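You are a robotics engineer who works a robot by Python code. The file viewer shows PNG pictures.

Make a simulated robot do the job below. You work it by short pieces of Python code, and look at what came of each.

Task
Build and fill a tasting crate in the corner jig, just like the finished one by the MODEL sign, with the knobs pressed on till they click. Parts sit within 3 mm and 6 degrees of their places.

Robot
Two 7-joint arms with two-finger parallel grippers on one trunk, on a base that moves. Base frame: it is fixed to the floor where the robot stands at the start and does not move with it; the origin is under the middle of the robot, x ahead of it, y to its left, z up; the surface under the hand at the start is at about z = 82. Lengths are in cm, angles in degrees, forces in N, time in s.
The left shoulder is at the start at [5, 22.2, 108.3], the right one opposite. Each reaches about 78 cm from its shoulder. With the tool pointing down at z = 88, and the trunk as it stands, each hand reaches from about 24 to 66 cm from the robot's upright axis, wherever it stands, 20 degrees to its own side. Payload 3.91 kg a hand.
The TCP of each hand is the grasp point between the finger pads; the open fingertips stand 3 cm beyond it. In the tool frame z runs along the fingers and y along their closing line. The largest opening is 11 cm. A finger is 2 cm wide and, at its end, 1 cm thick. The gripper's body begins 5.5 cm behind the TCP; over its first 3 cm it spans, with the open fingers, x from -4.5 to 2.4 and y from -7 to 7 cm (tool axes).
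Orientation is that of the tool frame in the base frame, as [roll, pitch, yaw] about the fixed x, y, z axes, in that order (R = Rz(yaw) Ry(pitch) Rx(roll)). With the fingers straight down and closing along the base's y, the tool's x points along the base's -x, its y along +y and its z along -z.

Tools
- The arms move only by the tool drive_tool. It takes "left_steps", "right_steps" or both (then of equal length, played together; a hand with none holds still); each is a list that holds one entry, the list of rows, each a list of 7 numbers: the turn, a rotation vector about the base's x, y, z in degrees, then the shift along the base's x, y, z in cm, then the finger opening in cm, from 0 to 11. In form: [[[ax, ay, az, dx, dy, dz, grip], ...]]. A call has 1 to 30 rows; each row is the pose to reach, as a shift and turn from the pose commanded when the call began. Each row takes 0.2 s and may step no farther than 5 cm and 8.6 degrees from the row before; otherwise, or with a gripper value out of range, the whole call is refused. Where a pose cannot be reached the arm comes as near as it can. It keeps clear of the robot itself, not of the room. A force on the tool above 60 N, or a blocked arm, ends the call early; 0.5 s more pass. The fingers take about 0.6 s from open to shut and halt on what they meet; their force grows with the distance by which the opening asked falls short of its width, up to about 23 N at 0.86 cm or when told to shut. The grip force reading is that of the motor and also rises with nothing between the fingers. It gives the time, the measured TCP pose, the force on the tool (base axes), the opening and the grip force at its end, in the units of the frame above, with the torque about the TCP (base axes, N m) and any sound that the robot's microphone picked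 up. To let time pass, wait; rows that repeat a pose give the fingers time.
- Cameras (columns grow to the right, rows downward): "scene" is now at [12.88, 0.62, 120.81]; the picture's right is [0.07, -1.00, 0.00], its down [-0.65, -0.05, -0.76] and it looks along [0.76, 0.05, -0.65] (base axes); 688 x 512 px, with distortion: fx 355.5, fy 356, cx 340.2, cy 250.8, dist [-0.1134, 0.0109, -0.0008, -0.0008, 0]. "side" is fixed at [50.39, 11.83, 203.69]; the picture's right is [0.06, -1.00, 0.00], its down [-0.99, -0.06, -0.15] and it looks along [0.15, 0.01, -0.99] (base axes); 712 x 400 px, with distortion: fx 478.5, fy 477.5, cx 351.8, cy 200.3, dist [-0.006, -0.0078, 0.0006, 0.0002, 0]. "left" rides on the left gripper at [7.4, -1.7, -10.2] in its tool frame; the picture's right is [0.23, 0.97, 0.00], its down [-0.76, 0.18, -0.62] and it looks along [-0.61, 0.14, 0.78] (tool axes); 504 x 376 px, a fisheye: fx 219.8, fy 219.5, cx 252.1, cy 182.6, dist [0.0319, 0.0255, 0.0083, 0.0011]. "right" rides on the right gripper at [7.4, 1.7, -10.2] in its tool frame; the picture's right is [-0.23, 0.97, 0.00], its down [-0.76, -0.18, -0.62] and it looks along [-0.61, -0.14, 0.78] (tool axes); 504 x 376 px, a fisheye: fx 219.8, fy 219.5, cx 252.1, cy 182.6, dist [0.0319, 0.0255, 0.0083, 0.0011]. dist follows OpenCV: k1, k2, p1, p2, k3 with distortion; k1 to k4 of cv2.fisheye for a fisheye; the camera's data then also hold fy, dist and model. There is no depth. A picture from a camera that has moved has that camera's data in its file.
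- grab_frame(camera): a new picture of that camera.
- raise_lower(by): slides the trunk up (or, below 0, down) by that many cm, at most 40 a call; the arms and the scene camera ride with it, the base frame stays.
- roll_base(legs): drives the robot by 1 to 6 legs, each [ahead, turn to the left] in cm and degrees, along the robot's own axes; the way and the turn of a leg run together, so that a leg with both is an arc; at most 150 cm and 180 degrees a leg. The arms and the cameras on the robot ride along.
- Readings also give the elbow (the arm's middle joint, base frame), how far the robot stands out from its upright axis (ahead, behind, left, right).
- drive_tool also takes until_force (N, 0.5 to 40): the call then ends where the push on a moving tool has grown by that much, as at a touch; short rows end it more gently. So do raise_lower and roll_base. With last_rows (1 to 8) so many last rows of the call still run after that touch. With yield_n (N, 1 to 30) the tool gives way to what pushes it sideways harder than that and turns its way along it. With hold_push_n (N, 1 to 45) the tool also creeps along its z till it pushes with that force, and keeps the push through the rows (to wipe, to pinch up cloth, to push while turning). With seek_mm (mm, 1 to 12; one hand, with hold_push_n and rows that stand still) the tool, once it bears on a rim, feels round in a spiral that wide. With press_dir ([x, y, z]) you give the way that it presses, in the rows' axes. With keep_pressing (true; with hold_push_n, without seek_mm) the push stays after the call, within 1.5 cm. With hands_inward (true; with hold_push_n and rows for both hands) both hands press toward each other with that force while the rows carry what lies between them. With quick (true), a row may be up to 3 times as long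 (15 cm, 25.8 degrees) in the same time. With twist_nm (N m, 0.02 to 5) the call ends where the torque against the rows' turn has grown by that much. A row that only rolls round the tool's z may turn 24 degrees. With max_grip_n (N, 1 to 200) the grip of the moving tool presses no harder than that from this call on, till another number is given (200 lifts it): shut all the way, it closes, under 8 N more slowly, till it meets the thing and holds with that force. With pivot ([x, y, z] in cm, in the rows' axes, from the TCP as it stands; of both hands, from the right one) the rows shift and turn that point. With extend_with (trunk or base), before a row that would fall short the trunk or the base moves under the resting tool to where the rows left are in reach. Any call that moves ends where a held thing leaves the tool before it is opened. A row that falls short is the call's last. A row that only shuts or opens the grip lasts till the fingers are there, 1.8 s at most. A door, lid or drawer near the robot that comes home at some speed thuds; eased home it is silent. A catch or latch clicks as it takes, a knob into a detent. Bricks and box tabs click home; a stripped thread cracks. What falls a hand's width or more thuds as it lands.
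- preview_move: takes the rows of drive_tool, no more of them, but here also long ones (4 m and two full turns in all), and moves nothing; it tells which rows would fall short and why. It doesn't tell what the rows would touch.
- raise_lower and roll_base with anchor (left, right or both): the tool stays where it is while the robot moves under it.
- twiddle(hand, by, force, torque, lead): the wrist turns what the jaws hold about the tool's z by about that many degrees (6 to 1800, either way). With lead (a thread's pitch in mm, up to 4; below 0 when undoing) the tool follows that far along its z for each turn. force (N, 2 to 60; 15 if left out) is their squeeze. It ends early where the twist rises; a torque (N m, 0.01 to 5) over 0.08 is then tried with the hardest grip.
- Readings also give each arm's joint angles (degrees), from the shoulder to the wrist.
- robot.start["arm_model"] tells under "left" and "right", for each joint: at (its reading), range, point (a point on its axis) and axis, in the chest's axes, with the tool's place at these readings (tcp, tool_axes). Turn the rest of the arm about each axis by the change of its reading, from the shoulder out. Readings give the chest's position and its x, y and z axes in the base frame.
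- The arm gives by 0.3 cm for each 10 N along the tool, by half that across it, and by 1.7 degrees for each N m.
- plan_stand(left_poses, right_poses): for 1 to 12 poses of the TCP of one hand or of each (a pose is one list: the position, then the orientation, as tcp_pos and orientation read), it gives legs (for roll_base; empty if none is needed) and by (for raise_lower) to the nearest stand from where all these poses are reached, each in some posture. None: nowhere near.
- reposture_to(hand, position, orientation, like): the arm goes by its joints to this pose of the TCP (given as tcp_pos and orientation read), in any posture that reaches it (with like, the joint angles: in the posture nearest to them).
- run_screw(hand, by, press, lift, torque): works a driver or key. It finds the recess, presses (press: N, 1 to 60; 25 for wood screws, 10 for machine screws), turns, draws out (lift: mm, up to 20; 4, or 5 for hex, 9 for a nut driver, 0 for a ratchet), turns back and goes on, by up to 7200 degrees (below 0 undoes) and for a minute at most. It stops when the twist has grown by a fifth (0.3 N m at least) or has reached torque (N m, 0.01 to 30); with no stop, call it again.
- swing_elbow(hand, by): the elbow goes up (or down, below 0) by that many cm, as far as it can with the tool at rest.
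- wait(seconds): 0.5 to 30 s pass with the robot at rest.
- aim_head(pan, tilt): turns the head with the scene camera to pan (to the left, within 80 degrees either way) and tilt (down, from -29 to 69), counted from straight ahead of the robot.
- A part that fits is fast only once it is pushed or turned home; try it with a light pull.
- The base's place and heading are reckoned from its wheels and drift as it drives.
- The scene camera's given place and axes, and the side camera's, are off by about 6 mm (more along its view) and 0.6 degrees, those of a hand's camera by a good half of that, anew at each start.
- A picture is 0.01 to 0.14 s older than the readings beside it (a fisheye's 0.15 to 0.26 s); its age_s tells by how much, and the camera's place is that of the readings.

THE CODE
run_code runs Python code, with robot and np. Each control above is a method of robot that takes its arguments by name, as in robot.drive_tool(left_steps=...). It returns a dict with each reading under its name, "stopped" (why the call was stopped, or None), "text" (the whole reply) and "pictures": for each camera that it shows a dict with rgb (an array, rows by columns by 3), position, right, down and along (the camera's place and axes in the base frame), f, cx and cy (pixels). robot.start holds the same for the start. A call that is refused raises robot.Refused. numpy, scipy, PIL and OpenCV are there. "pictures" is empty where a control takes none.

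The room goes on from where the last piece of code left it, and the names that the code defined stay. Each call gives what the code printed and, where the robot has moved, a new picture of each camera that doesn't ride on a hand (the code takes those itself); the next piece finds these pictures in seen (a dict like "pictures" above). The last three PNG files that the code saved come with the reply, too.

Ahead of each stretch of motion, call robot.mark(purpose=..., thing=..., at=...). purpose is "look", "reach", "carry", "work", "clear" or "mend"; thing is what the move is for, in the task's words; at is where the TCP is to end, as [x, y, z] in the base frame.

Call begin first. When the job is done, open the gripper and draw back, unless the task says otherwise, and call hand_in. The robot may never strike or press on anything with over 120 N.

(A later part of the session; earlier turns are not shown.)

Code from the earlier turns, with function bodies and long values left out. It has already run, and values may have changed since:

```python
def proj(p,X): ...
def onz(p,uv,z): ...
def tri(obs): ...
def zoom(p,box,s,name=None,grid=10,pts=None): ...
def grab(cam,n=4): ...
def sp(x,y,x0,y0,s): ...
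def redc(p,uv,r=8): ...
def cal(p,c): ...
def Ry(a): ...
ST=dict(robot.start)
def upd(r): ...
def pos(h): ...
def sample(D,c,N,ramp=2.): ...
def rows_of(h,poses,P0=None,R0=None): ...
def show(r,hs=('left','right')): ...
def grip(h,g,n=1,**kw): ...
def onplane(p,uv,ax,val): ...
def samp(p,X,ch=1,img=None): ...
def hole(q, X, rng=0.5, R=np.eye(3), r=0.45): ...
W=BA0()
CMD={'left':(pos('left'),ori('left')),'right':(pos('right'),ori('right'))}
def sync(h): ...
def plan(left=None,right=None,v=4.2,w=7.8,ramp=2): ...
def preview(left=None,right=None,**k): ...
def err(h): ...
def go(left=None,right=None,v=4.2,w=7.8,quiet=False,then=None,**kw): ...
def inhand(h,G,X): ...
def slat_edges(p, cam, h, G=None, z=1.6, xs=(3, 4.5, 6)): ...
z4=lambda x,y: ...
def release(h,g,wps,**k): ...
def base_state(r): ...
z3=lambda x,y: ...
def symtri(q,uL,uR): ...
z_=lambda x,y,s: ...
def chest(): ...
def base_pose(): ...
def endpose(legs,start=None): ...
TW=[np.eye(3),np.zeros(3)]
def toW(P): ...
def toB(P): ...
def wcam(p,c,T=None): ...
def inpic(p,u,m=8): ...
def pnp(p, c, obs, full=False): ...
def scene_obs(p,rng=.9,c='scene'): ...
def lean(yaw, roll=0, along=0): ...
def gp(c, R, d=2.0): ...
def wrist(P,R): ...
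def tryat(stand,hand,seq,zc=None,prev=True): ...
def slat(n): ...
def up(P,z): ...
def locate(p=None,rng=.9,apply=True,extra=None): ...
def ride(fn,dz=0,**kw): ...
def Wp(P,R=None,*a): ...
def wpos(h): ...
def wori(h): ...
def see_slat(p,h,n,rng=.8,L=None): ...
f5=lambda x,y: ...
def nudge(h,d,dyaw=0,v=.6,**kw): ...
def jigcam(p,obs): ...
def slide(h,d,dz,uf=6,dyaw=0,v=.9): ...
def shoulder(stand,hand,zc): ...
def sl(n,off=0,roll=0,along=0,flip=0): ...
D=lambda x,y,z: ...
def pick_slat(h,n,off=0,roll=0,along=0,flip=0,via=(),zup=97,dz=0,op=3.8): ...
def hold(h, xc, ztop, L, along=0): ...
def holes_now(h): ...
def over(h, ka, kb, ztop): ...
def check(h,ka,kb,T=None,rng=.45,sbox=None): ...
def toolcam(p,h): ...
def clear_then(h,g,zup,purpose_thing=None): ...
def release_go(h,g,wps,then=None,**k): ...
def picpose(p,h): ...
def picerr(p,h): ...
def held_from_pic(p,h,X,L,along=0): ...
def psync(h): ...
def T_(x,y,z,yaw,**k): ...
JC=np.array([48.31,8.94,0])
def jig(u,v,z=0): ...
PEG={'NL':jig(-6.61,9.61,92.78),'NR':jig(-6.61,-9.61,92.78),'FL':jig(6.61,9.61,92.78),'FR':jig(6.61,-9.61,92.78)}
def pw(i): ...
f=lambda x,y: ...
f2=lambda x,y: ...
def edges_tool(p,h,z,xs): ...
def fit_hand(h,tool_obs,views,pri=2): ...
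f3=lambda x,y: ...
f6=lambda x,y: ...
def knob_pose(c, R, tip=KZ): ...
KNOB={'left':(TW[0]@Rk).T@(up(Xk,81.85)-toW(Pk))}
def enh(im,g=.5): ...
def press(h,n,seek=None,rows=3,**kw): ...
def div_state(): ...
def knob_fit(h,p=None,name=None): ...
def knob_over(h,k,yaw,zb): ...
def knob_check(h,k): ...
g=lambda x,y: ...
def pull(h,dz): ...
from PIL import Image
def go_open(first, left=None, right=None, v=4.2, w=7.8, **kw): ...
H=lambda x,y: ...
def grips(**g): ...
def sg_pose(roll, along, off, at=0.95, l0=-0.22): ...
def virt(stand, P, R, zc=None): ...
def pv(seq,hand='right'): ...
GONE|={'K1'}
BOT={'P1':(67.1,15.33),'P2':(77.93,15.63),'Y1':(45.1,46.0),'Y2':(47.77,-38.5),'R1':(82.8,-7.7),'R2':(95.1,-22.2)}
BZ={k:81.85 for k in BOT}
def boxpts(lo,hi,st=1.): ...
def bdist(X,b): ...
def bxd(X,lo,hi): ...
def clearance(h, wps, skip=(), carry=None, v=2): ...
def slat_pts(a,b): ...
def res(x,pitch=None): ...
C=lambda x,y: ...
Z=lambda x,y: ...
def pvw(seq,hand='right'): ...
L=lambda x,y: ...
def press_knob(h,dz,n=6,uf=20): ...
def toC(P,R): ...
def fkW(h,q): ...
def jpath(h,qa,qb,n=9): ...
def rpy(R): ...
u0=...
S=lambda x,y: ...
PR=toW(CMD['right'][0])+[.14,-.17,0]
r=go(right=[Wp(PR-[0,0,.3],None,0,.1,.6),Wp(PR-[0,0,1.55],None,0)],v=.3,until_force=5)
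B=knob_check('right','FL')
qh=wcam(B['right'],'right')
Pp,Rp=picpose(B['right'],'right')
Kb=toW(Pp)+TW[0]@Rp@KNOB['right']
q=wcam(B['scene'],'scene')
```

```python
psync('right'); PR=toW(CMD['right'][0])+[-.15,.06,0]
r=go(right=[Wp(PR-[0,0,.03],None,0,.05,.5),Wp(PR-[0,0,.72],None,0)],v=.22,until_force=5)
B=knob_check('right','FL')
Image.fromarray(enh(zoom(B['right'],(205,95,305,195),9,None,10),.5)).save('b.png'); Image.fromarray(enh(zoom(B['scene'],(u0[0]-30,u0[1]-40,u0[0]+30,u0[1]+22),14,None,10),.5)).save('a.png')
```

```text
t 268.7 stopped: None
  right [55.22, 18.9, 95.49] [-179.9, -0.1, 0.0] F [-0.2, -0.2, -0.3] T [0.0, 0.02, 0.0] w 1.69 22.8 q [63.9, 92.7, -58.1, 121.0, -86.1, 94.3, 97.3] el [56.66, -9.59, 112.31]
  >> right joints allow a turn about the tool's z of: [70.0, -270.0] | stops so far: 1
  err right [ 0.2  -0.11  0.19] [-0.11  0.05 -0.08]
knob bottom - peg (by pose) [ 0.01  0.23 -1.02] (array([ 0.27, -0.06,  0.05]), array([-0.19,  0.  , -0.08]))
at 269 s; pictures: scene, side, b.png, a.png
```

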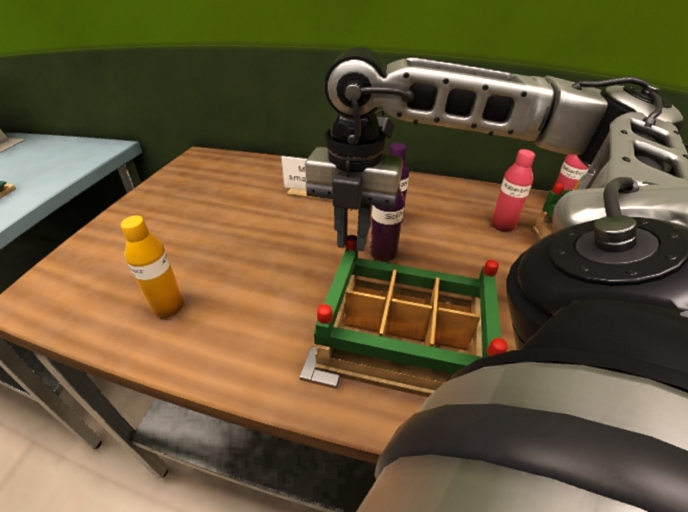

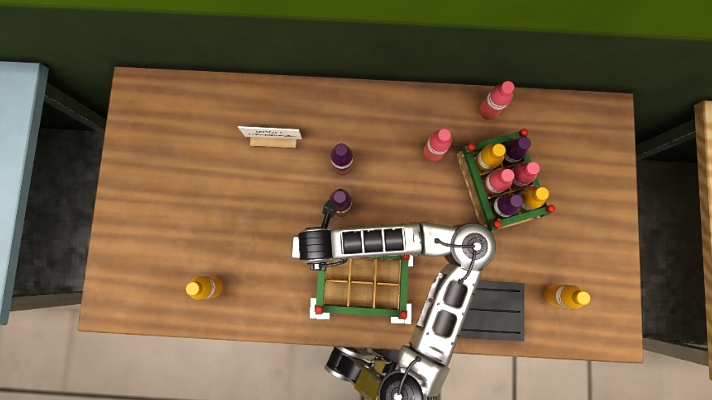

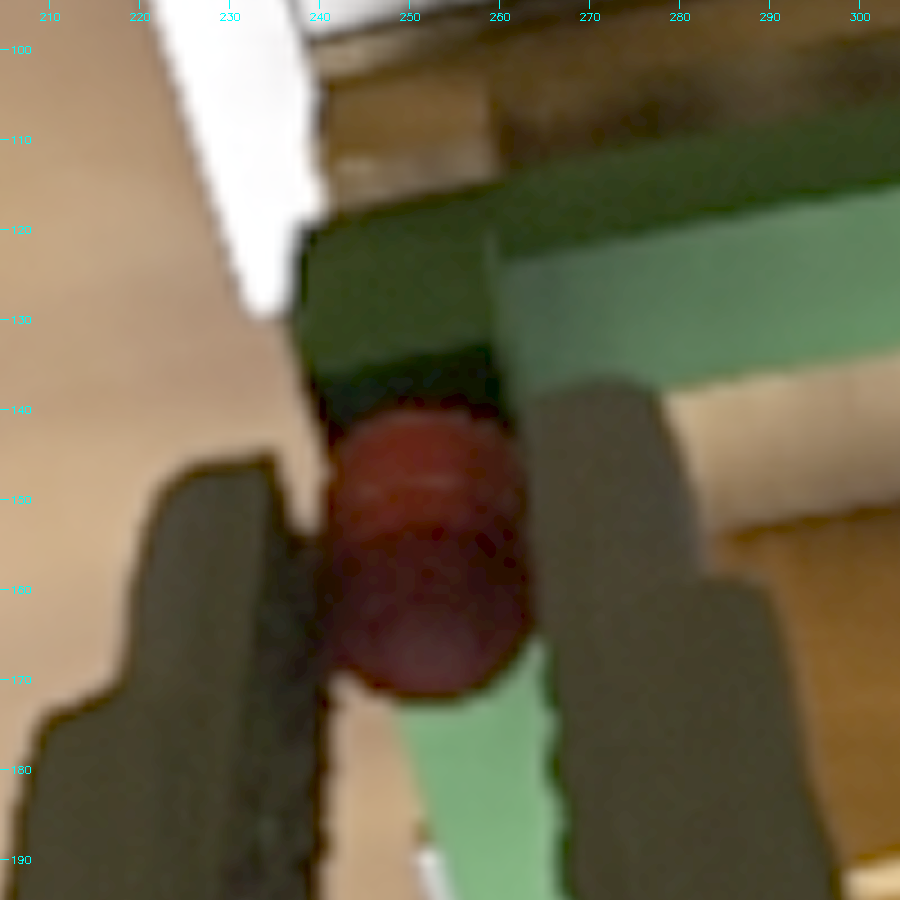

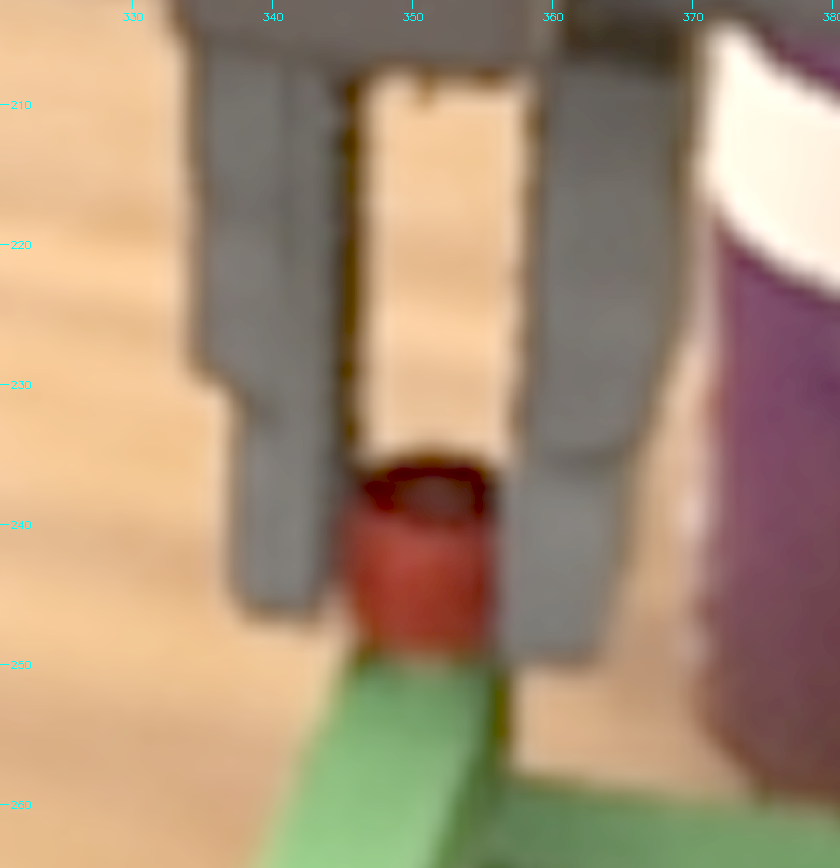

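```python
robot.mark(purpose='work',thing='knob',at=list(CMD['right'][0]-[0,0,.4]))
r=press_knob('right',.95)
if 'snap' in r['text']:
    e=picerr(grab('right',1),'right')[0]; print(e); r=pull('right',.72 if not r['stopped'] else .3)
B=knob_check('right','FL')
Image.fromarray(enh(zoom(B['right'],(205,95,305,195),9,None,10),.5)).save('b.png'); Image.fromarray(enh(zoom(B['scene'],(u0[0]-30,u0[1]-40,u0[0]+30,u0[1]+22),14,None,10),.5)).save('a.png')
```

```text
t 270.2 stopped: None
  right [55.18, 18.91, 94.95] [-179.6, -0.2, -0.1] F [-1.4, -1.2, 10.4] T [-0.1, 0.0, -0.03] w 1.7 23.2 q [63.2, 92.8, -58.6, 121.0, -86.7, 93.1, 97.2] el [56.66, -9.59, 112.31]
  >> right joints allow a turn about the tool's z of: [70.0, -270.0] | heard: snap | stops so far: 1
[ 0.03 -0.02  0.55]
t 271.5 stopped: None
  right [55.2, 18.89, 95.11] [-179.7, -0.1, 0.0] F [-1.4, -0.1, -3.3] T [0.03, -0.01, -0.07] w 1.68 22.6 q [63.3, 92.9, -58.3, 121.2, -86.4, 93.5, 97.3] el [56.66, -9.59, 112.31]
  >> right joints allow a turn about the tool's z of: [70.0, -270.0] | stops so far: 1
['left_force: [-0.1, 0.5, 0.0]', 'left_mean force: [-0.03, -0.46, -0.31]', 'left_grip_force: 0.0', 'right_force: [-1.4, -0.1, -3.3]', 'right_mean force: [-0.78, -0.89, -3.73]', 'right_grip_force: 22.6']
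knob bottom - peg (by pose) [-0.16  0.21 -1.27] (array([ 0.11, -0.1 ,  0.04]), array([-0.07,  0.09, -0.06]))
at 272 s; pictures: scene, side, b.png, a.png
```

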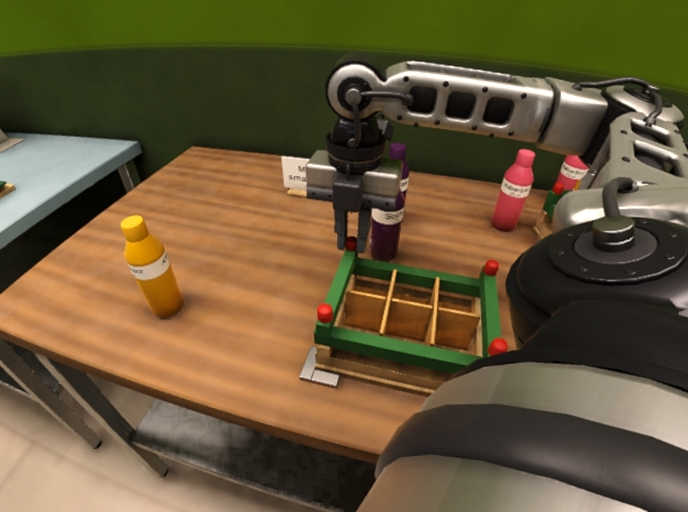

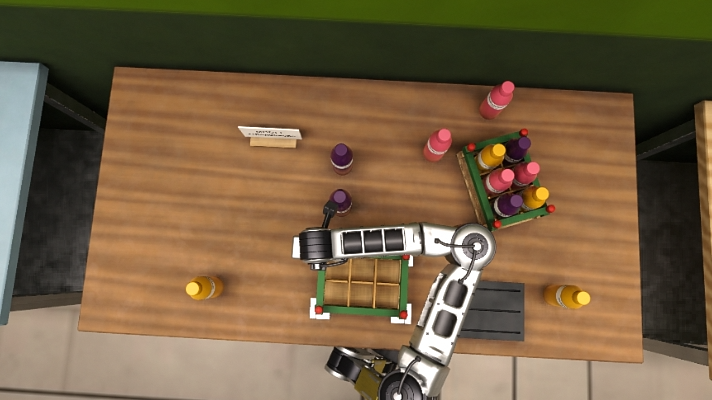

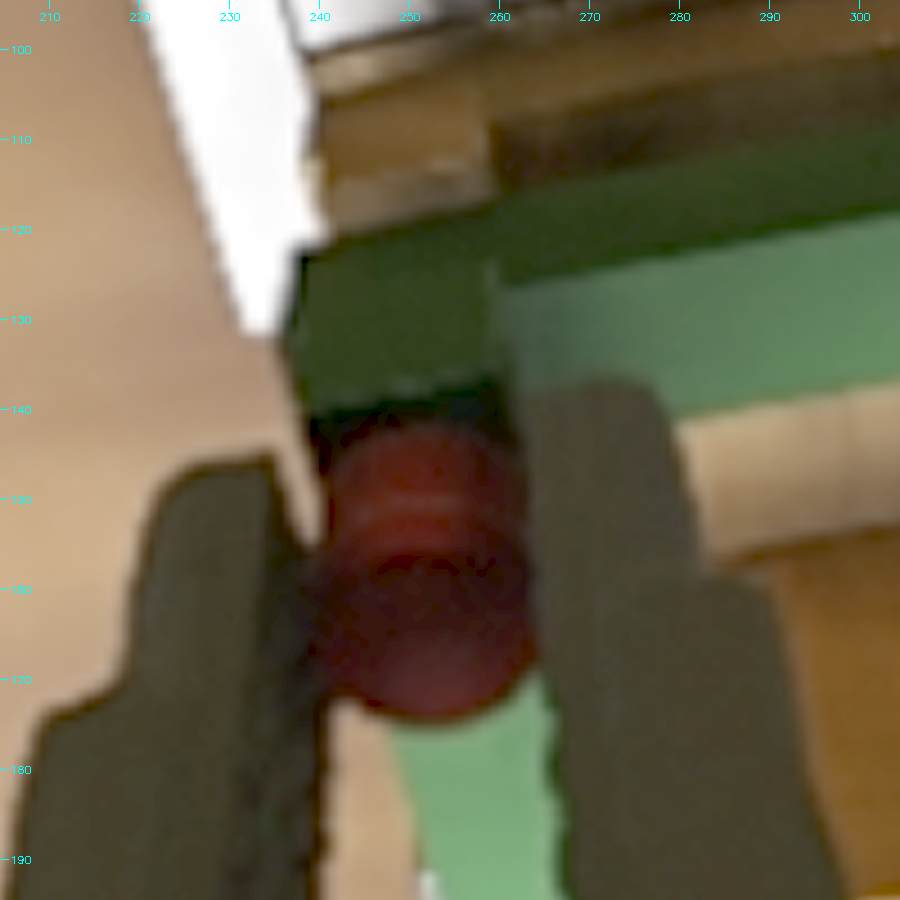

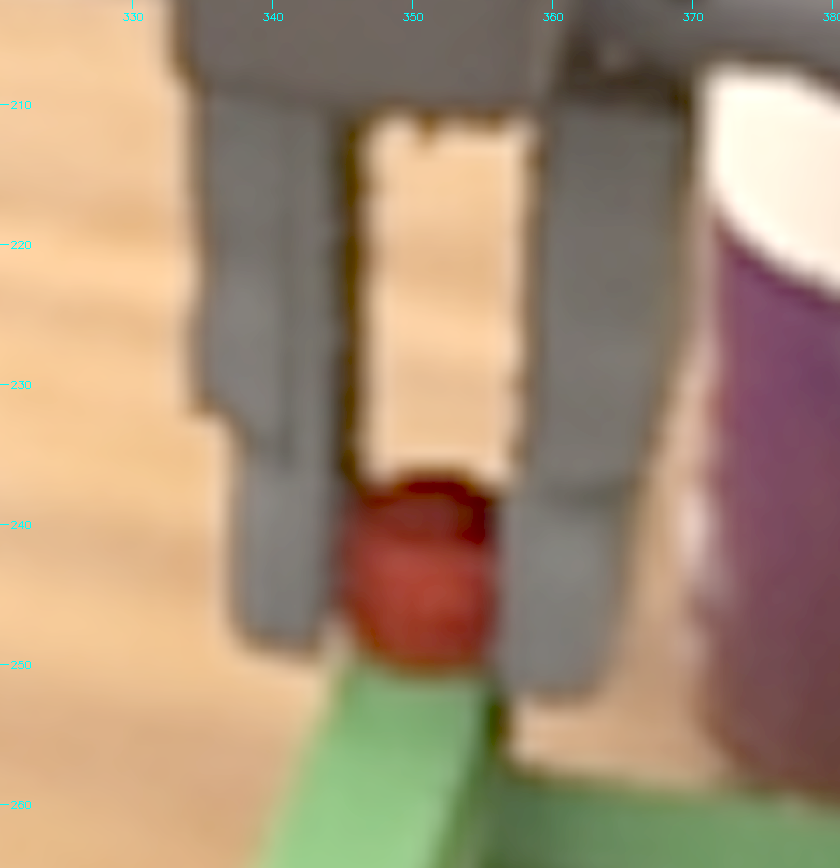

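```python
bx,by=toW(base_pose()[0])[:2]; h1=ST['robot x, y, heading'][2]+np.degrees(np.arctan2(TW[0][1,0],TW[0][0,0])); print(bx,by,h1)
JC[:2]=[48.3,9.05]
CELL={n:jig(u,v) for n,(u,v) in dict(NL=(-3.0,6.02),NM=(-3.0,0),NR=(-3.0,-6.02),FL=(3.0,6.02),FM=(3.0,0),FR=(3.0,-6.02)).items()}
def cap_pose(xy,zb,R,zg=15.35): return gp(np.array([xy[0],xy[1],zb+zg]),R)
def seq_for(b,cell,y0,y1,ln):
    R0,R1=lean(y0,0,-ln),lean(y1,0,-ln); Rm=lean((y0+y1)/2,0,-ln); B_=np.array(BOT[b]); C=CELL[cell][:2]; d=(C-B_)/np.linalg.norm(C-B_)
    return [(b+' pre',cap_pose(B_,81.85,R0)-4*R0[:,2]+[0,0,1],R0),(b,cap_pose(B_,81.85,R0),R0),('lift',cap_pose(B_+d*2,94.8,R0),R0),('mid',cap_pose((B_+C)/2,95,Rm),Rm),('over',cap_pose(C,94.8,R1),R1),('in',cap_pose(C,83.04,R1),R1)]
for hd,zc in((34,120.3),):
    st=(bx,by,hd); prev=[]
    for a in(('R2','NM',-9,75,50),('P1','NR',30,95,0),('R1','FM',3,93,16),('P2','FL',27,85,19),('Y2','FR',40,-15,0)):
        Sx=seq_for(*a); tryat(st,'right',Sx,zc=zc,prev=False); print()
    tryat(st,'left',seq_for('Y1','NL',10,10,6),zc=zc,prev=False)
```

```text
6.03178175727377 3.6786772909664673 68.63238204620482
  R2 pre   d=54.4 ik 0.0 0.0 [  64.   65.  -59.   52. -132.   46.   39.] elbow [ 48. -26. 115.]
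  R2       d=57.9 ik 0.0 0.0 [  68.   53.  -58.   26. -127.   37.   24.] elbow [ 51. -20. 114.]
  lift     d=55.4 ik 0.0 0.0 [  79.   62.  -58.   46. -131.   57.   29.] elbow [ 50. -24. 118.]
  mid      d=34.5 ik 0.0 0.0 [  64.   97.  -59.  116. -107.   47.   29.] elbow [ 38. -37. 122.]
  over     d=19.6 ik 1.75 4.7 [ 83.  87. -72. 142. -90.  50.  16.] elbow [ 42. -34. 120.]
  in       d=21.1 ik 1.12 2.5 [  76.   86. -100.  142. -133.   29.   32.] elbow [ 42. -34. 119.]

  P1 pre   d=52.3 ik 0.0 0.0 [  81.   30.  -65.   62. -107.  104.   32.] elbow [ 52.  -8. 117.]
  P1       d=52.2 ik 0.0 0.0 [  76.   31.  -66.   62. -109.   99.   31.] elbow [ 52.  -9. 115.]
  lift     d=51.4 ik 0.0 0.0 [  88.   32.  -63.   66. -103.  113.   35.] elbow [ 52.  -9. 120.]
  mid      d=41.2 ik 0.0 0.0 [ 87.  47. -65.  99. -88. 113.  23.] elbow [ 52. -17. 120.]
  over     d=29.3 ik 0.0 0.0 [ 84.  59. -59. 128. -75. 112.  10.] elbow [ 50. -23. 120.]
  in       d=27.2 ik 0.0 0.0 [ 68.  63. -68. 133. -96.  98.   6.] elbow [ 49. -25. 115.]

  R1 pre   d=53.5 ik 0.0 0.0 [  76.   55.  -58.   56. -116.   88.   28.] elbow [ 51. -21. 117.]
  R1       d=54.6 ik 0.0 0.0 [  72.   52.  -59.   51. -116.   81.   26.] elbow [ 51. -20. 115.]
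  lift     d=53.8 ik 0.0 0.0 [  86.   52.  -58.   55. -117.   98.   27.] elbow [ 51. -20. 120.]
  mid      d=42.7 ik 0.0 0.0 [ 77.  64. -53.  95. -98. 100.  12.] elbow [ 49. -26. 118.]
  over     d=34.3 ik 0.0 0.0 [ 76.  57. -52. 116. -85. 101.  -1.] elbow [ 50. -22. 117.]
  in       d=32.8 ik 0.0 0.0 [ 60.  61. -58. 120. -98.  85.  -5.] elbow [ 49. -25. 113.]

  P2 pre   d=53.7 ik 0.0 0.0 [  80.   32.  -63.   55. -118.   85.   25.] elbow [ 52. -10. 117.]
  P2       d=55.1 ik 0.0 0.0 [  76.   29.  -64.   48. -119.   78.   23.] elbow [ 52.  -8. 115.]
  lift     d=54.1 ik 0.0 0.0 [  88.   30.  -62.   54. -116.   93.   25.] elbow [ 52.  -8. 120.]
  mid      d=45.0 ik 0.0 0.0 [  81.   43.  -58.   88. -104.   98.   17.] elbow [ 52. -15. 118.]
  over     d=36.0 ik 0.0 0.0 [ 77.  47. -54. 112. -92.  99.  11.] elbow [ 52. -17. 117.]
  in       d=34.7 ik 0.0 0.0 [  62.   51.  -60.  115. -105.   85.    7.] elbow [ 50. -20. 112.]

  Y2 pre   d=36.7 ik 0.0 0.0 [ 71. 136. -81. 110. -79.  82. -31.] elbow [ 19. -41. 127.]
  Y2       d=36.6 ik 0.0 0.0 [ 73. 134. -90. 111. -83.  74. -30.] elbow [ 20. -41. 126.]
  lift     d=36.9 ik 0.0 0.0 [ 68. 136. -65. 110. -72.  94. -28.] elbow [ 19. -40. 129.]
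  mid      d=29.7 ik 0.0 0.0 [ 51. 117. -38. 127. -67.  92.  39.] elbow [ 30. -39. 129.]
  over     d=34.1 ik 0.0 0.0 [ 84.  60. -61. 117. -81. 113. 107.] elbow [ 50. -23. 120.]
  in       d=32.4 ik 0.0 0.0 [ 70.  64. -68. 121. -96.  98. 104.] elbow [ 49. -26. 116.]

  Y1 pre   d=49.4 ik 0.0 0.0 [  88.   26.  -81.   73.   84.  -92. -158.] elbow [ 14.  50. 120.]
  Y1       d=49.8 ik 0.0 0.0 [  83.   26.  -83.   72.   81.  -86. -158.] elbow [ 14.  49. 117.]
  lift     d=50.1 ik 0.0 0.0 [  96.   23.  -78.   71.   88. -100. -156.] elbow [ 16.  49. 123.]
  mid      d=46.9 ik 0.0 0.0 [  96.   13.  -77.   82.   90. -100. -135.] elbow [ 19.  45. 124.]
  over     d=47.8 ik 0.0 0.0 [  98.   -8.  -78.   79.   90.  -99. -117.] elbow [ 25.  36. 125.]
  in       d=46.5 ik 0.0 0.0 [  87.   -6.  -88.   83.   81.  -89. -115.] elbow [ 25.  37. 119.]
at 272 s; pictures: none, as the robot has not moved
```

```python
robot.mark(purpose='clear',thing='knob',at=list(pos('right')+[0,0,9]))
grips(right=4.2)
r=ride(robot.raise_lower,by=9)
if not r['stopped']:
    robot.mark(purpose='reach',thing='pink bottle',at=[54.6,-12.5,104])
    r=ride(robot.roll_base,legs=[[0,-35]]); psync('right'); psync('left')
    r=upd(robot.aim_head(pan=-32,tilt=46))
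    W['K3']=up(PEG['NL'],92.6); W['K4']=up(PEG['FL'],92.6); GONE-={'K1','K3','K4'}
    p=grab('scene',8); q=wcam(p,'scene'); pts=[W[k] for k in('K1','K2','K3','K4')]
    zoom(p,(0,0,688,512),2,'a.png',50,proj(q,pts))
```

```text
t 272.1 stopped: None
  right [55.11, 18.95, 95.32] [-179.6, -0.1, 0.0] F [1.1, 0.7, 0.1] T [-0.04, -0.03, 0.03] w 4.19 0.1 q [63.4, 92.9, -58.2, 121.1, -86.3, 93.6, 97.3] el [56.66, -9.59, 112.31]
  >> right joints allow a turn about the tool's z of: [70.0, -270.0] | stops so far: 1
t 273.8 stopped: None
  left [-10.2, 39.3, 112.8] [-179.8, -0.2, 164.4] F [-0.5, -0.8, 0.7] T [0.01, -0.03, 0.02] w 3.42 0.1 q [100.2, 78.9, -70.9, 136.2, 113.1, -108.3, -22.7] el [-36.74, 33.96, 122.35]
  right [55.21, 18.9, 104.39] [-179.9, 0.0, -0.1] F [0.3, 0.8, -0.2] T [0.0, 0.02, 0.0] w 4.19 0.0 q [62.5, 93.0, -57.2, 121.1, -86.2, 93.7, 97.2] el [56.77, -10.03, 120.88]
  >> stops so far: 1
{'robot x, y, heading': [6.11, 3.77, 68.6], 'stands out': [37.9, 29.3, 57.4, 58.1], 'chest position': [6.26, 3.81, 120.33], 'chest axes': [[0.366, 0.9306, -0.0001], [-0.9306, 0.366, 0.0], [0.0001, 0.0001, 1.0]], 'trunk travel left (down, up)': [-44.5, 3.7], 'head pan, tilt': [-54.0, 39.9]}
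t 275.9 stopped: None
  left [12.8, 42.21, 113.0] [-180.0, -0.2, 129.9] F [0.6, -0.8, -1.0] T [-0.01, -0.01, -0.01] w 3.42 0.1 q [100.2, 78.8, -70.8, 136.1, 113.1, -108.4, -22.7] el [-11.88, 52.95, 122.08]
  right [54.96, -11.49, 104.14] [-179.9, -0.1, -34.7] F [-0.2, 0.7, -0.6] T [0.0, 0.02, 0.0] w 4.19 0.0 q [62.5, 93.0, -57.1, 121.1, -86.2, 93.7, 97.2] el [40.01, -36.19, 121.15]
  >> stops so far: 1
{'robot x, y, heading': [6.32, 3.62, 33.8], 'stands out': [37.9, 29.3, 57.4, 58.1], 'chest position': [6.25, 3.82, 120.32], 'chest axes': [[0.8297, 0.5582, 0.0], [-0.5582, 0.8297, -0.0002], [-0.0001, 0.0002, 1.0]], 'trunk travel left (down, up)': [-44.4, 3.8], 'head pan, tilt': [-54.0, 39.9]}
at 277 s; pictures: scene, side, a.png
```

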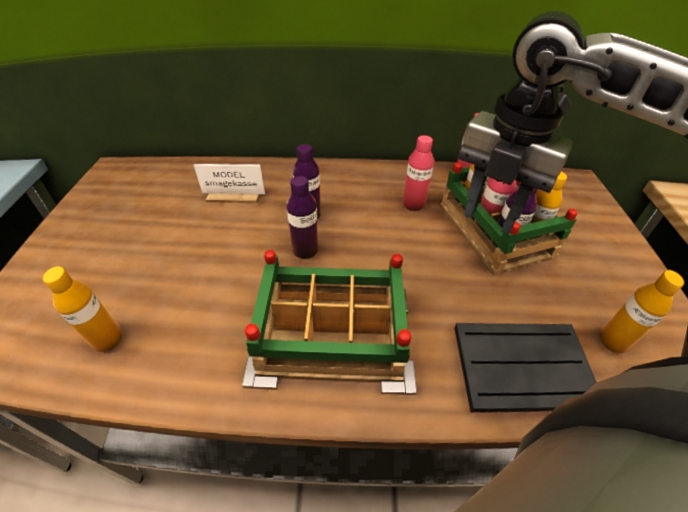

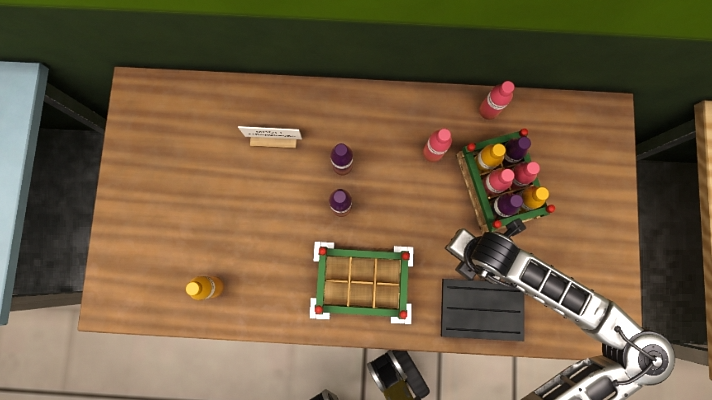

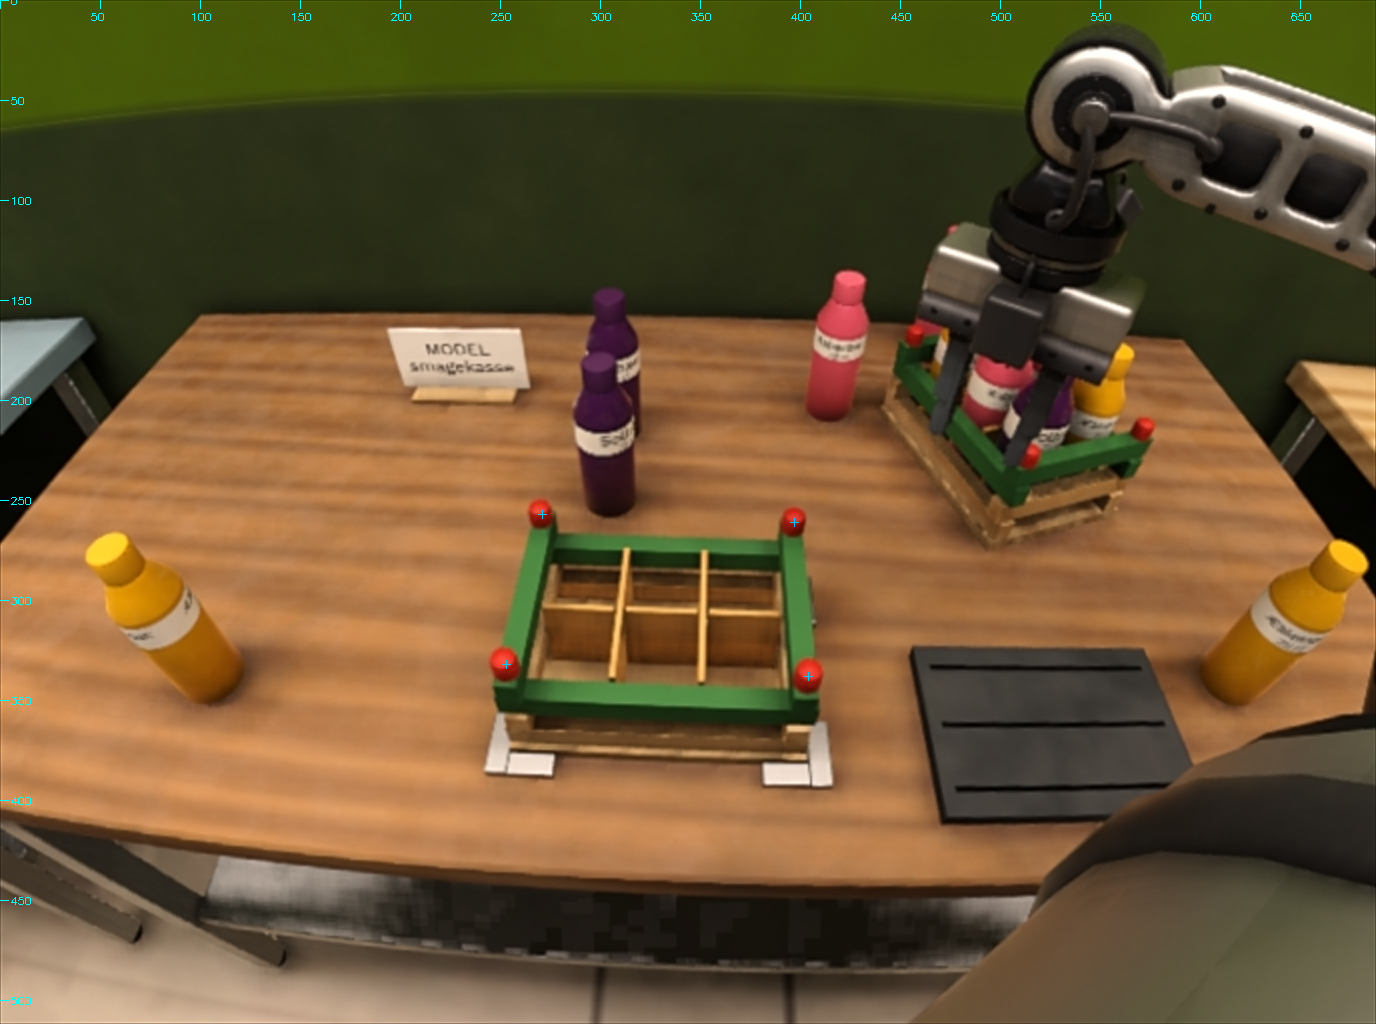

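```python
ps_=grab('side',10); qs=cal(ps_,'side')
for k in('K1','K2','K3','K4'):
    us=redc(ps_,redc(ps_,proj(qs,W[k])[0],7),6); u=redc(p,redc(p,proj(q,W[k])[0],11),10); print(k,W[k],'side',onz(qs,us,92.65)[0],'scene',onz(q,u,92.65)[0],'tri',tri([(q,u),(qs,us)])[0])
def circ(xy,z,r,n=12): a=np.linspace(0,2*np.pi,n,endpoint=False); return np.c_[xy[0]+r*np.cos(a),xy[1]+r*np.sin(a),z+0*a]
zoom(ps_,(305,235,425,330),10,'a.png',20,proj(qs,np.vstack([circ(c_,90,2.6) for c_ in CELL.values()])))
tiles=[]
for b in('P1','P2','R1','Y1','Y2'):
    u=proj(q,up(BOT[b]+(0,),92))[0].astype(int); tiles.append(zoom(p,(u[0]-35,u[1]-45,u[0]+35,u[1]+30),5,None,0,proj(q,circ(BOT[b],98.2,1.45,8))))
t2=[]
for b in('P1','P2','R1','Y1','Y2','R2'):
    u=proj(qs,up(BOT[b]+(0,),94))[0].astype(int); t2.append(zoom(ps_,(u[0]-22,u[1]-22,u[0]+22,u[1]+22),7,None,0,proj(qs,circ(BOT[b],98.2,1.45,8))))
Image.fromarray(np.hstack(tiles)).save('b.png'); Image.fromarray(np.hstack(t2)).save('c.png')
```

```text
K1 [41.66 -0.52 92.6 ] side [41.75 -0.44 92.65] scene [41.66 -0.5  92.65] tri [41.74 -0.49 92.51]
K2 [54.9  -0.55 92.6 ] side [54.95 -0.46 92.65] scene [54.93 -0.43 92.65] tri [54.95 -0.45 92.62]
K3 [41.69 18.67 92.6 ] side [41.79 18.78 92.65] scene [41.65 18.8  92.65] tri [41.76 18.82 92.47]
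K4 [54.91 18.65 92.6 ] side [55.04 18.73 92.65] scene [54.92 18.79 92.65] tri [55.03 18.78 92.55]
at 277 s; pictures: a.png, b.png, c.png
```

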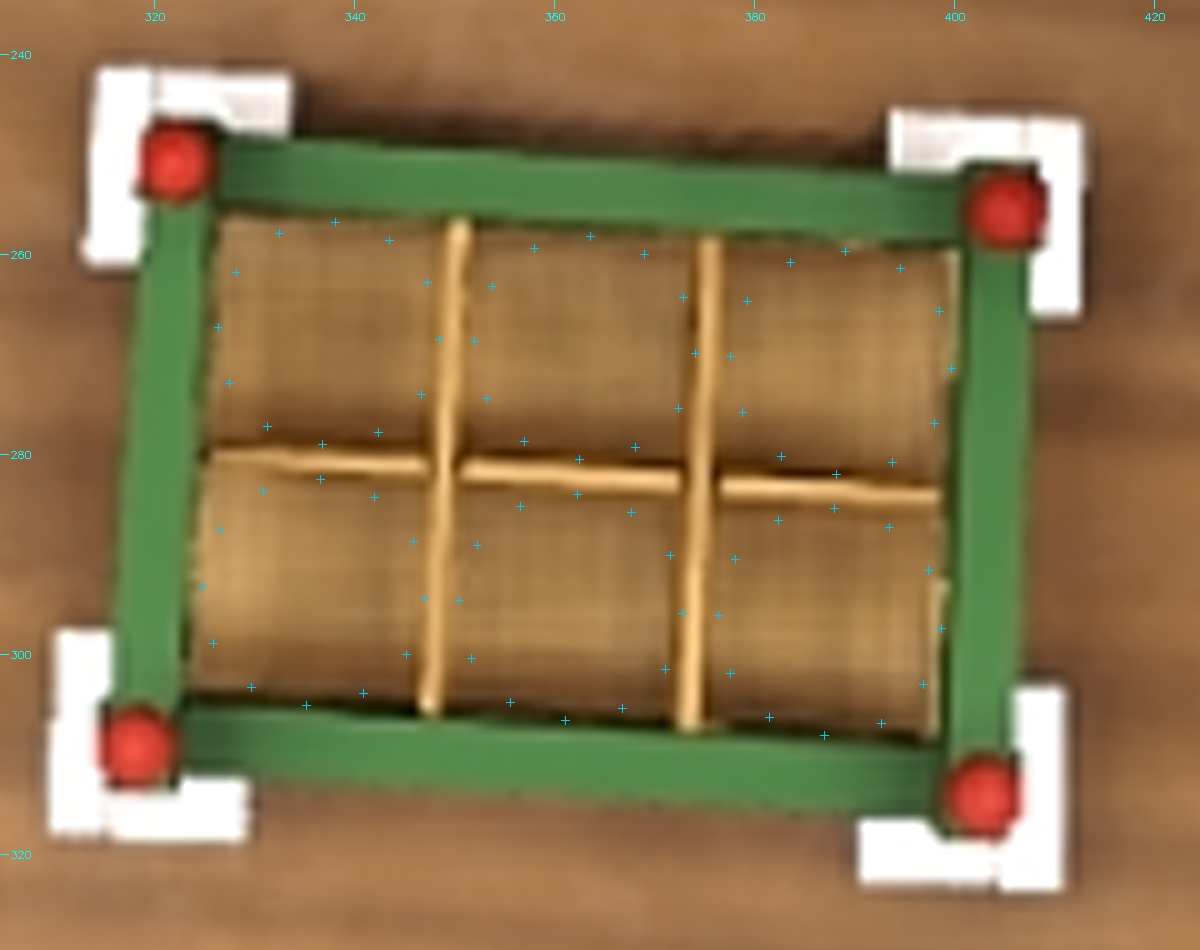

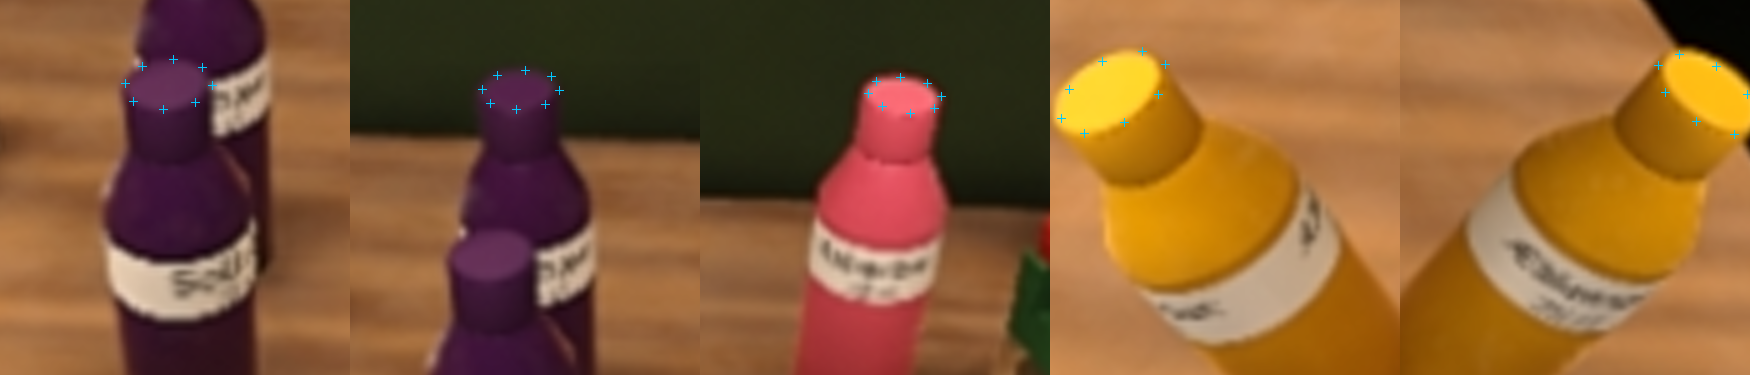

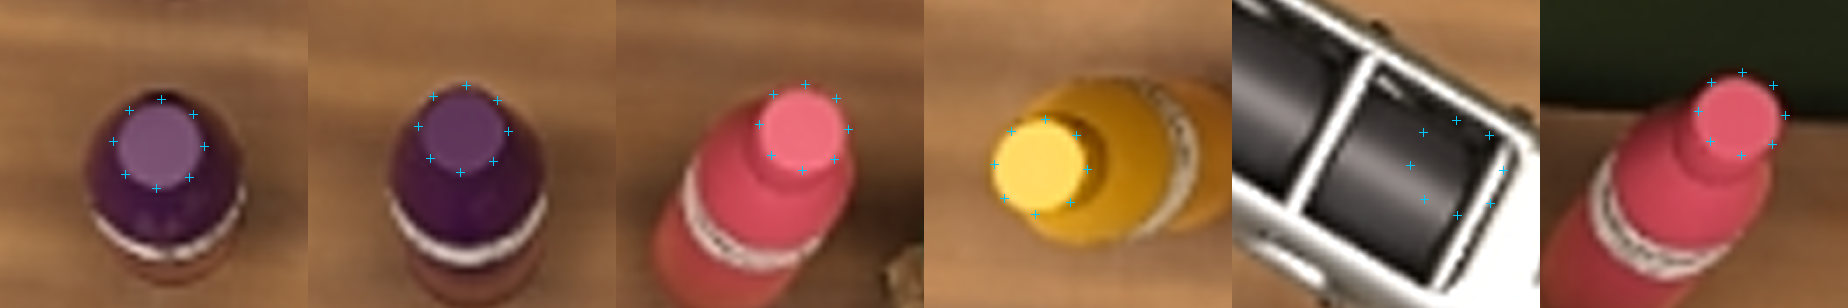

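```python
JC[:2]=[48.33,9.14]
CELL={n:jig(u,v) for n,(u,v) in dict(NL=(-3.0,6.02),NM=(-3.0,0),NR=(-3.0,-6.02),FL=(3.0,6.02),FM=(3.0,0),FR=(3.0,-6.02)).items()}
BOT['R2']=(95.0,-22.1)
OFF={'right':np.array([.2,.25,-.2]),'left':np.array([0,.1,0.])}
def cap_fit(q,xy,z,rng=.9,r=1.42,skip=None):
    im=q['rgb'].astype(np.float32); a=np.linspace(0,2*np.pi,48,endpoint=False); ring=np.c_[np.cos(a),np.sin(a),0*a]
    ch=[im[...,i] for i in range(3)]
    def sc(c):
        d=[samp(q,c+ring*(r-.09),img=g)-samp(q,c+ring*(r+.09),img=g) for g in ch]; return np.mean(np.minimum(np.linalg.norm(d,axis=0),25)**.7)
    best=np.array([xy[0],xy[1],z],float)
    for st,n in((rng/8,8),(rng/32,3)):
        cs=[best+[i*st,j*st,0] for i in range(-n,n+1) for j in range(-n,n+1)]; s_=[sc(c) for c in cs]; best=cs[int(np.argmax(s_))]
    return best,max(s_)
def look_cap(h,b,name='a.png'):
    ph=grab(h,6); qh=wcam(ph,h); z=BZ[b]+16.35+OFF[h][2]; c,s_=cap_fit(qh,np.array(BOT[b])+OFF[h][:2],z)
    u=proj(qh,c)[0].astype(int); Image.fromarray(enh(zoom(ph,(u[0]-75,u[1]-85,u[0]+75,u[1]+65),5.5,None,20,proj(qh,circ(c,z,1.42,10))),.65)).save(name)
    e=picerr(ph,h)[0]; print(h,b,'cap',c,'minus map',c[:2]-BOT[b],'score %.1f'%s_,'err',e); return c,e
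RP=lean(3,0,-12); PP=cap_pose(BOT['R1'],81.85,RP)+OFF['right']
Rw=[Wp([72,-8,105],lean(-5,0,-10),5,6),Wp(PP-4.5*RP[:,2],RP,5)]
clearance('right',Rw+[Wp(PP,RP,5)]); rr=preview(right=Rw+[Wp(PP,RP,5)])
if 'every row' in rr['text']:
    robot.mark(purpose='reach',thing='pink bottle',at=list(toB(PP)))
    r=go(right=Rw); c_,e=look_cap('right','R1')
    p=grab('scene',8); q=wcam(p,'scene'); zoom(p,(400,70,600,250),6,'b.png',20)
```

```text
{'R1': (np.float64(0.7), 'fing', [83.0, -7.0, 99.0]), 'model': (np.float64(3.2), 'fing', [83.0, -7.0, 99.0])}
10 rows: every row is in reach
t 279.6 stopped: None
  right [81.81, -7.45, 103.57] [-179.9, -12.1, 3.0] F [0.0, -0.8, -0.3] T [0.01, 0.01, -0.01] w 5.01 0.1 q [78.4, 50.4, -58.0, 47.3, -116.0, 90.2, 23.0] el [51.6, -18.86, 117.24]
  >> right joints allow a turn about the tool's z of: [150.0, -190.0] | stops so far: 1
  err right [0.09 0.02 0.21] [ 0.1  -0.09  0.05]
right R1 cap [82.58 -7.17 98.  ] minus map [-0.22  0.53] score 7.9 err [0.17 0.07 0.22]
at 280 s; pictures: scene, side, a.png, b.png
```

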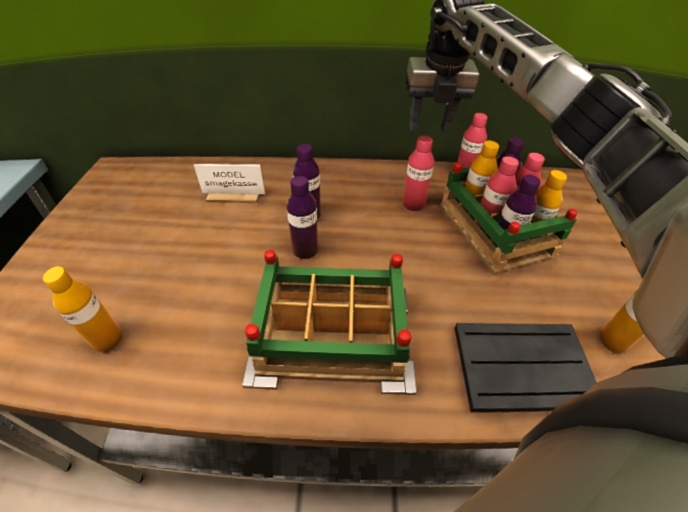

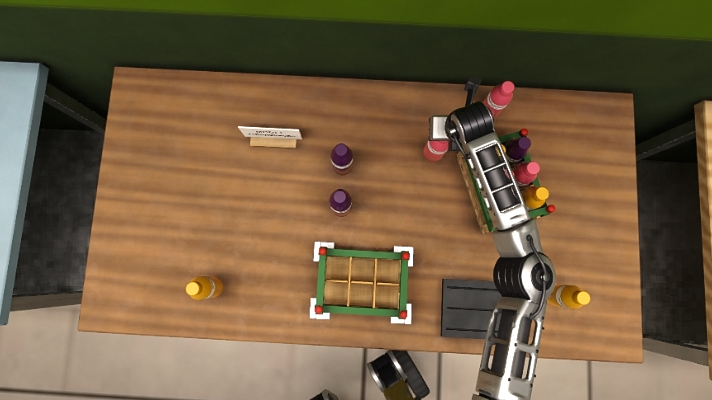

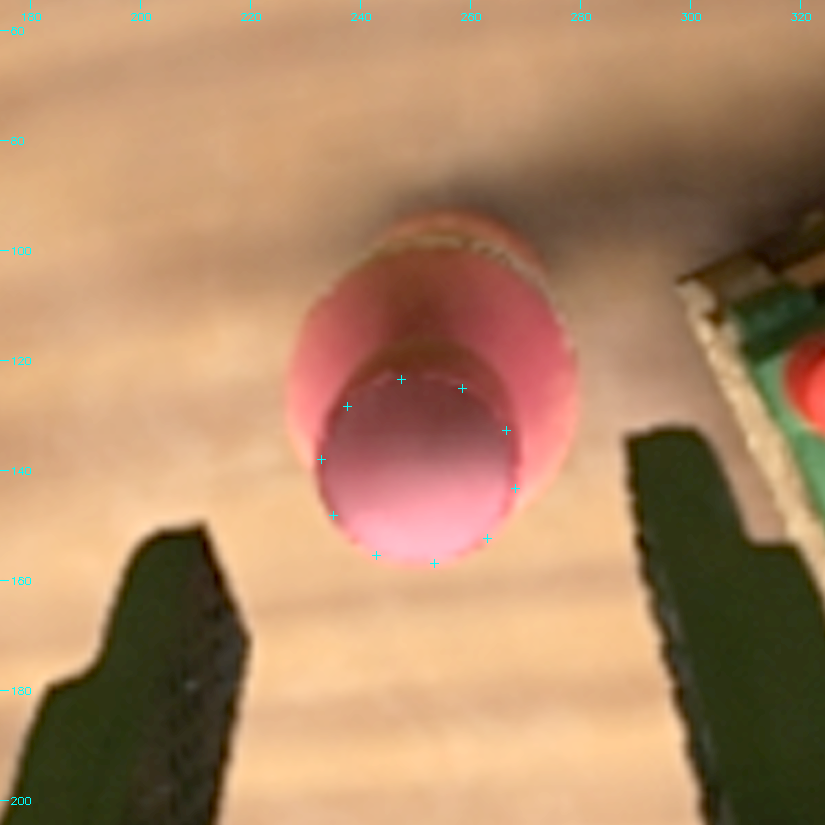

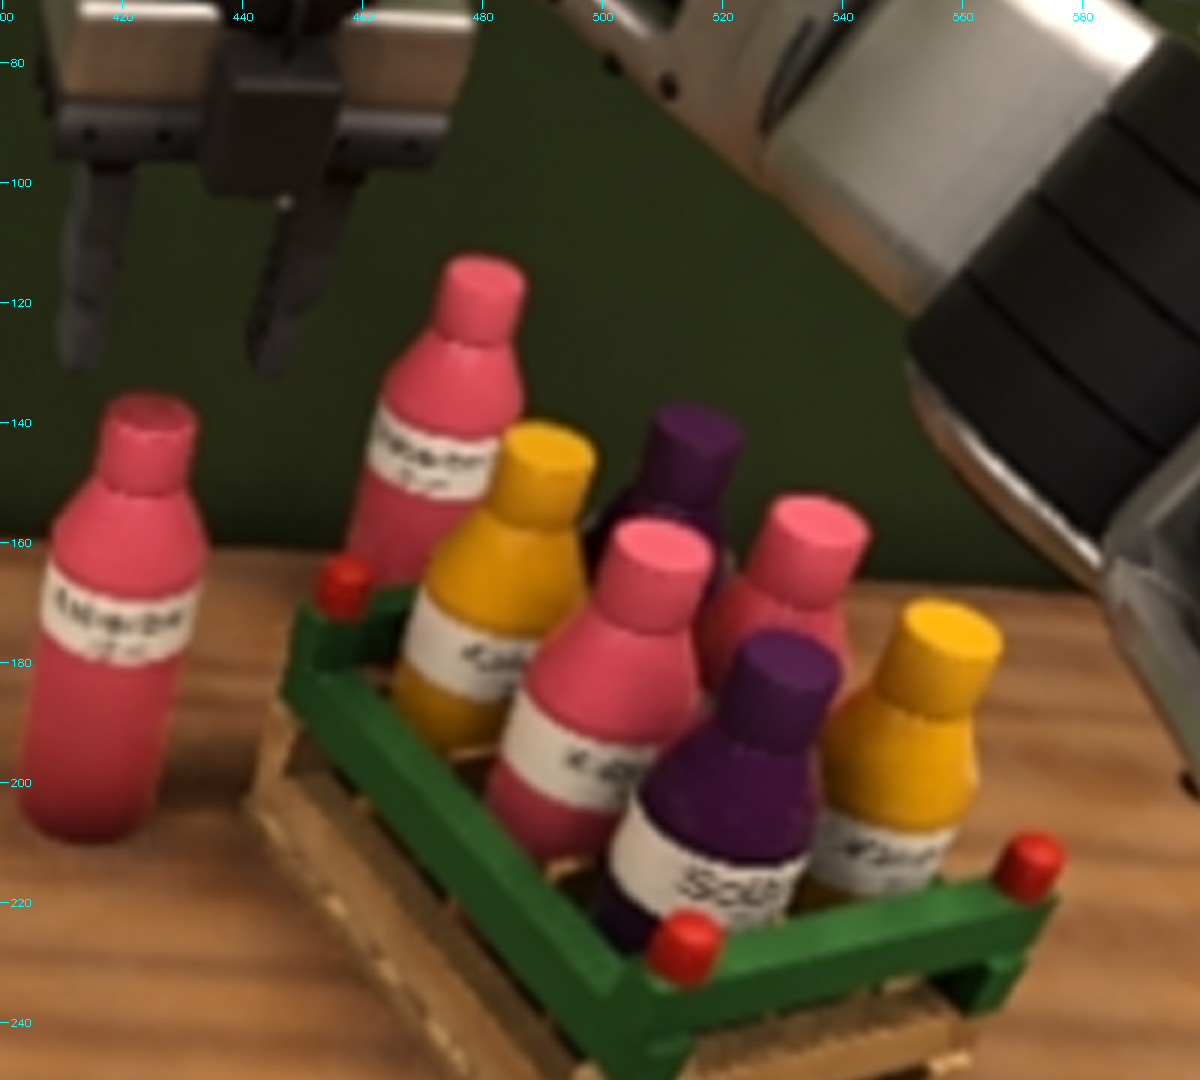

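```python
CAP={}
def grasp_pose(h,c,e,R,zg=15.35): return cap_pose(c,81.85+OFF[h][2],R,zg)-e*.75
def cap_in_hand(h,b,c,name='a.png'):
    ph=grab(h,6); qh=wcam(ph,h); Pp,Rp=picpose(ph,h); Pw,Rw_=toW(Pp),TW[0]@Rp
    Cw=np.array([c[0],c[1],98.2+OFF[h][2]]); t=Rw_.T@(Cw-Pw); t[1]=0
    CAP[h]=dict(t=t,S=Rw_.T); print(h,'cap top in tool',t,'w',ST[h+'_width'])
    X=Pw+Rw_@t; u=proj(qh,X)[0].astype(int)
    Image.fromarray(enh(zoom(ph,(u[0]-75,u[1]-95,u[0]+75,u[1]+55),5.5,None,20,proj(qh,np.r_[circ(X,X[2],1.42,10),circ(X,X[2]-4.75,2.6,12)])),.55)).save(name)
Pg=grasp_pose('right',c_,e,RP)
r=go(right=[Wp(Pg-2.5*RP[:,2],RP,5,.5),Wp(Pg,RP,4.6)],v=1.3,then={'right':0})
cap_in_hand('right','R1',c_)
p=grab('scene',8); zoom(p,(380,90,480,230),7,'b.png',20);
```

```text
t 281.7 stopped: None
  right [82.07, -7.27, 98.91] [-179.9, -12.2, 3.0] F [-0.3, 0.4, -0.6] T [-0.01, 0.02, 0.01] w 2.97 22.9 q [73.4, 49.5, -58.4, 45.7, -115.6, 84.3, 23.1] el [51.33, -18.91, 115.39]
  >> right joints allow a turn about the tool's z of: [150.0, -190.0] | stops so far: 1
  err right [-0.04 -0.07  0.12] [ 0.11 -0.19  0.05]
right cap top in tool [0.33 0.   0.85] w 2.97
at 282 s; pictures: scene, side, a.png, b.png
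```

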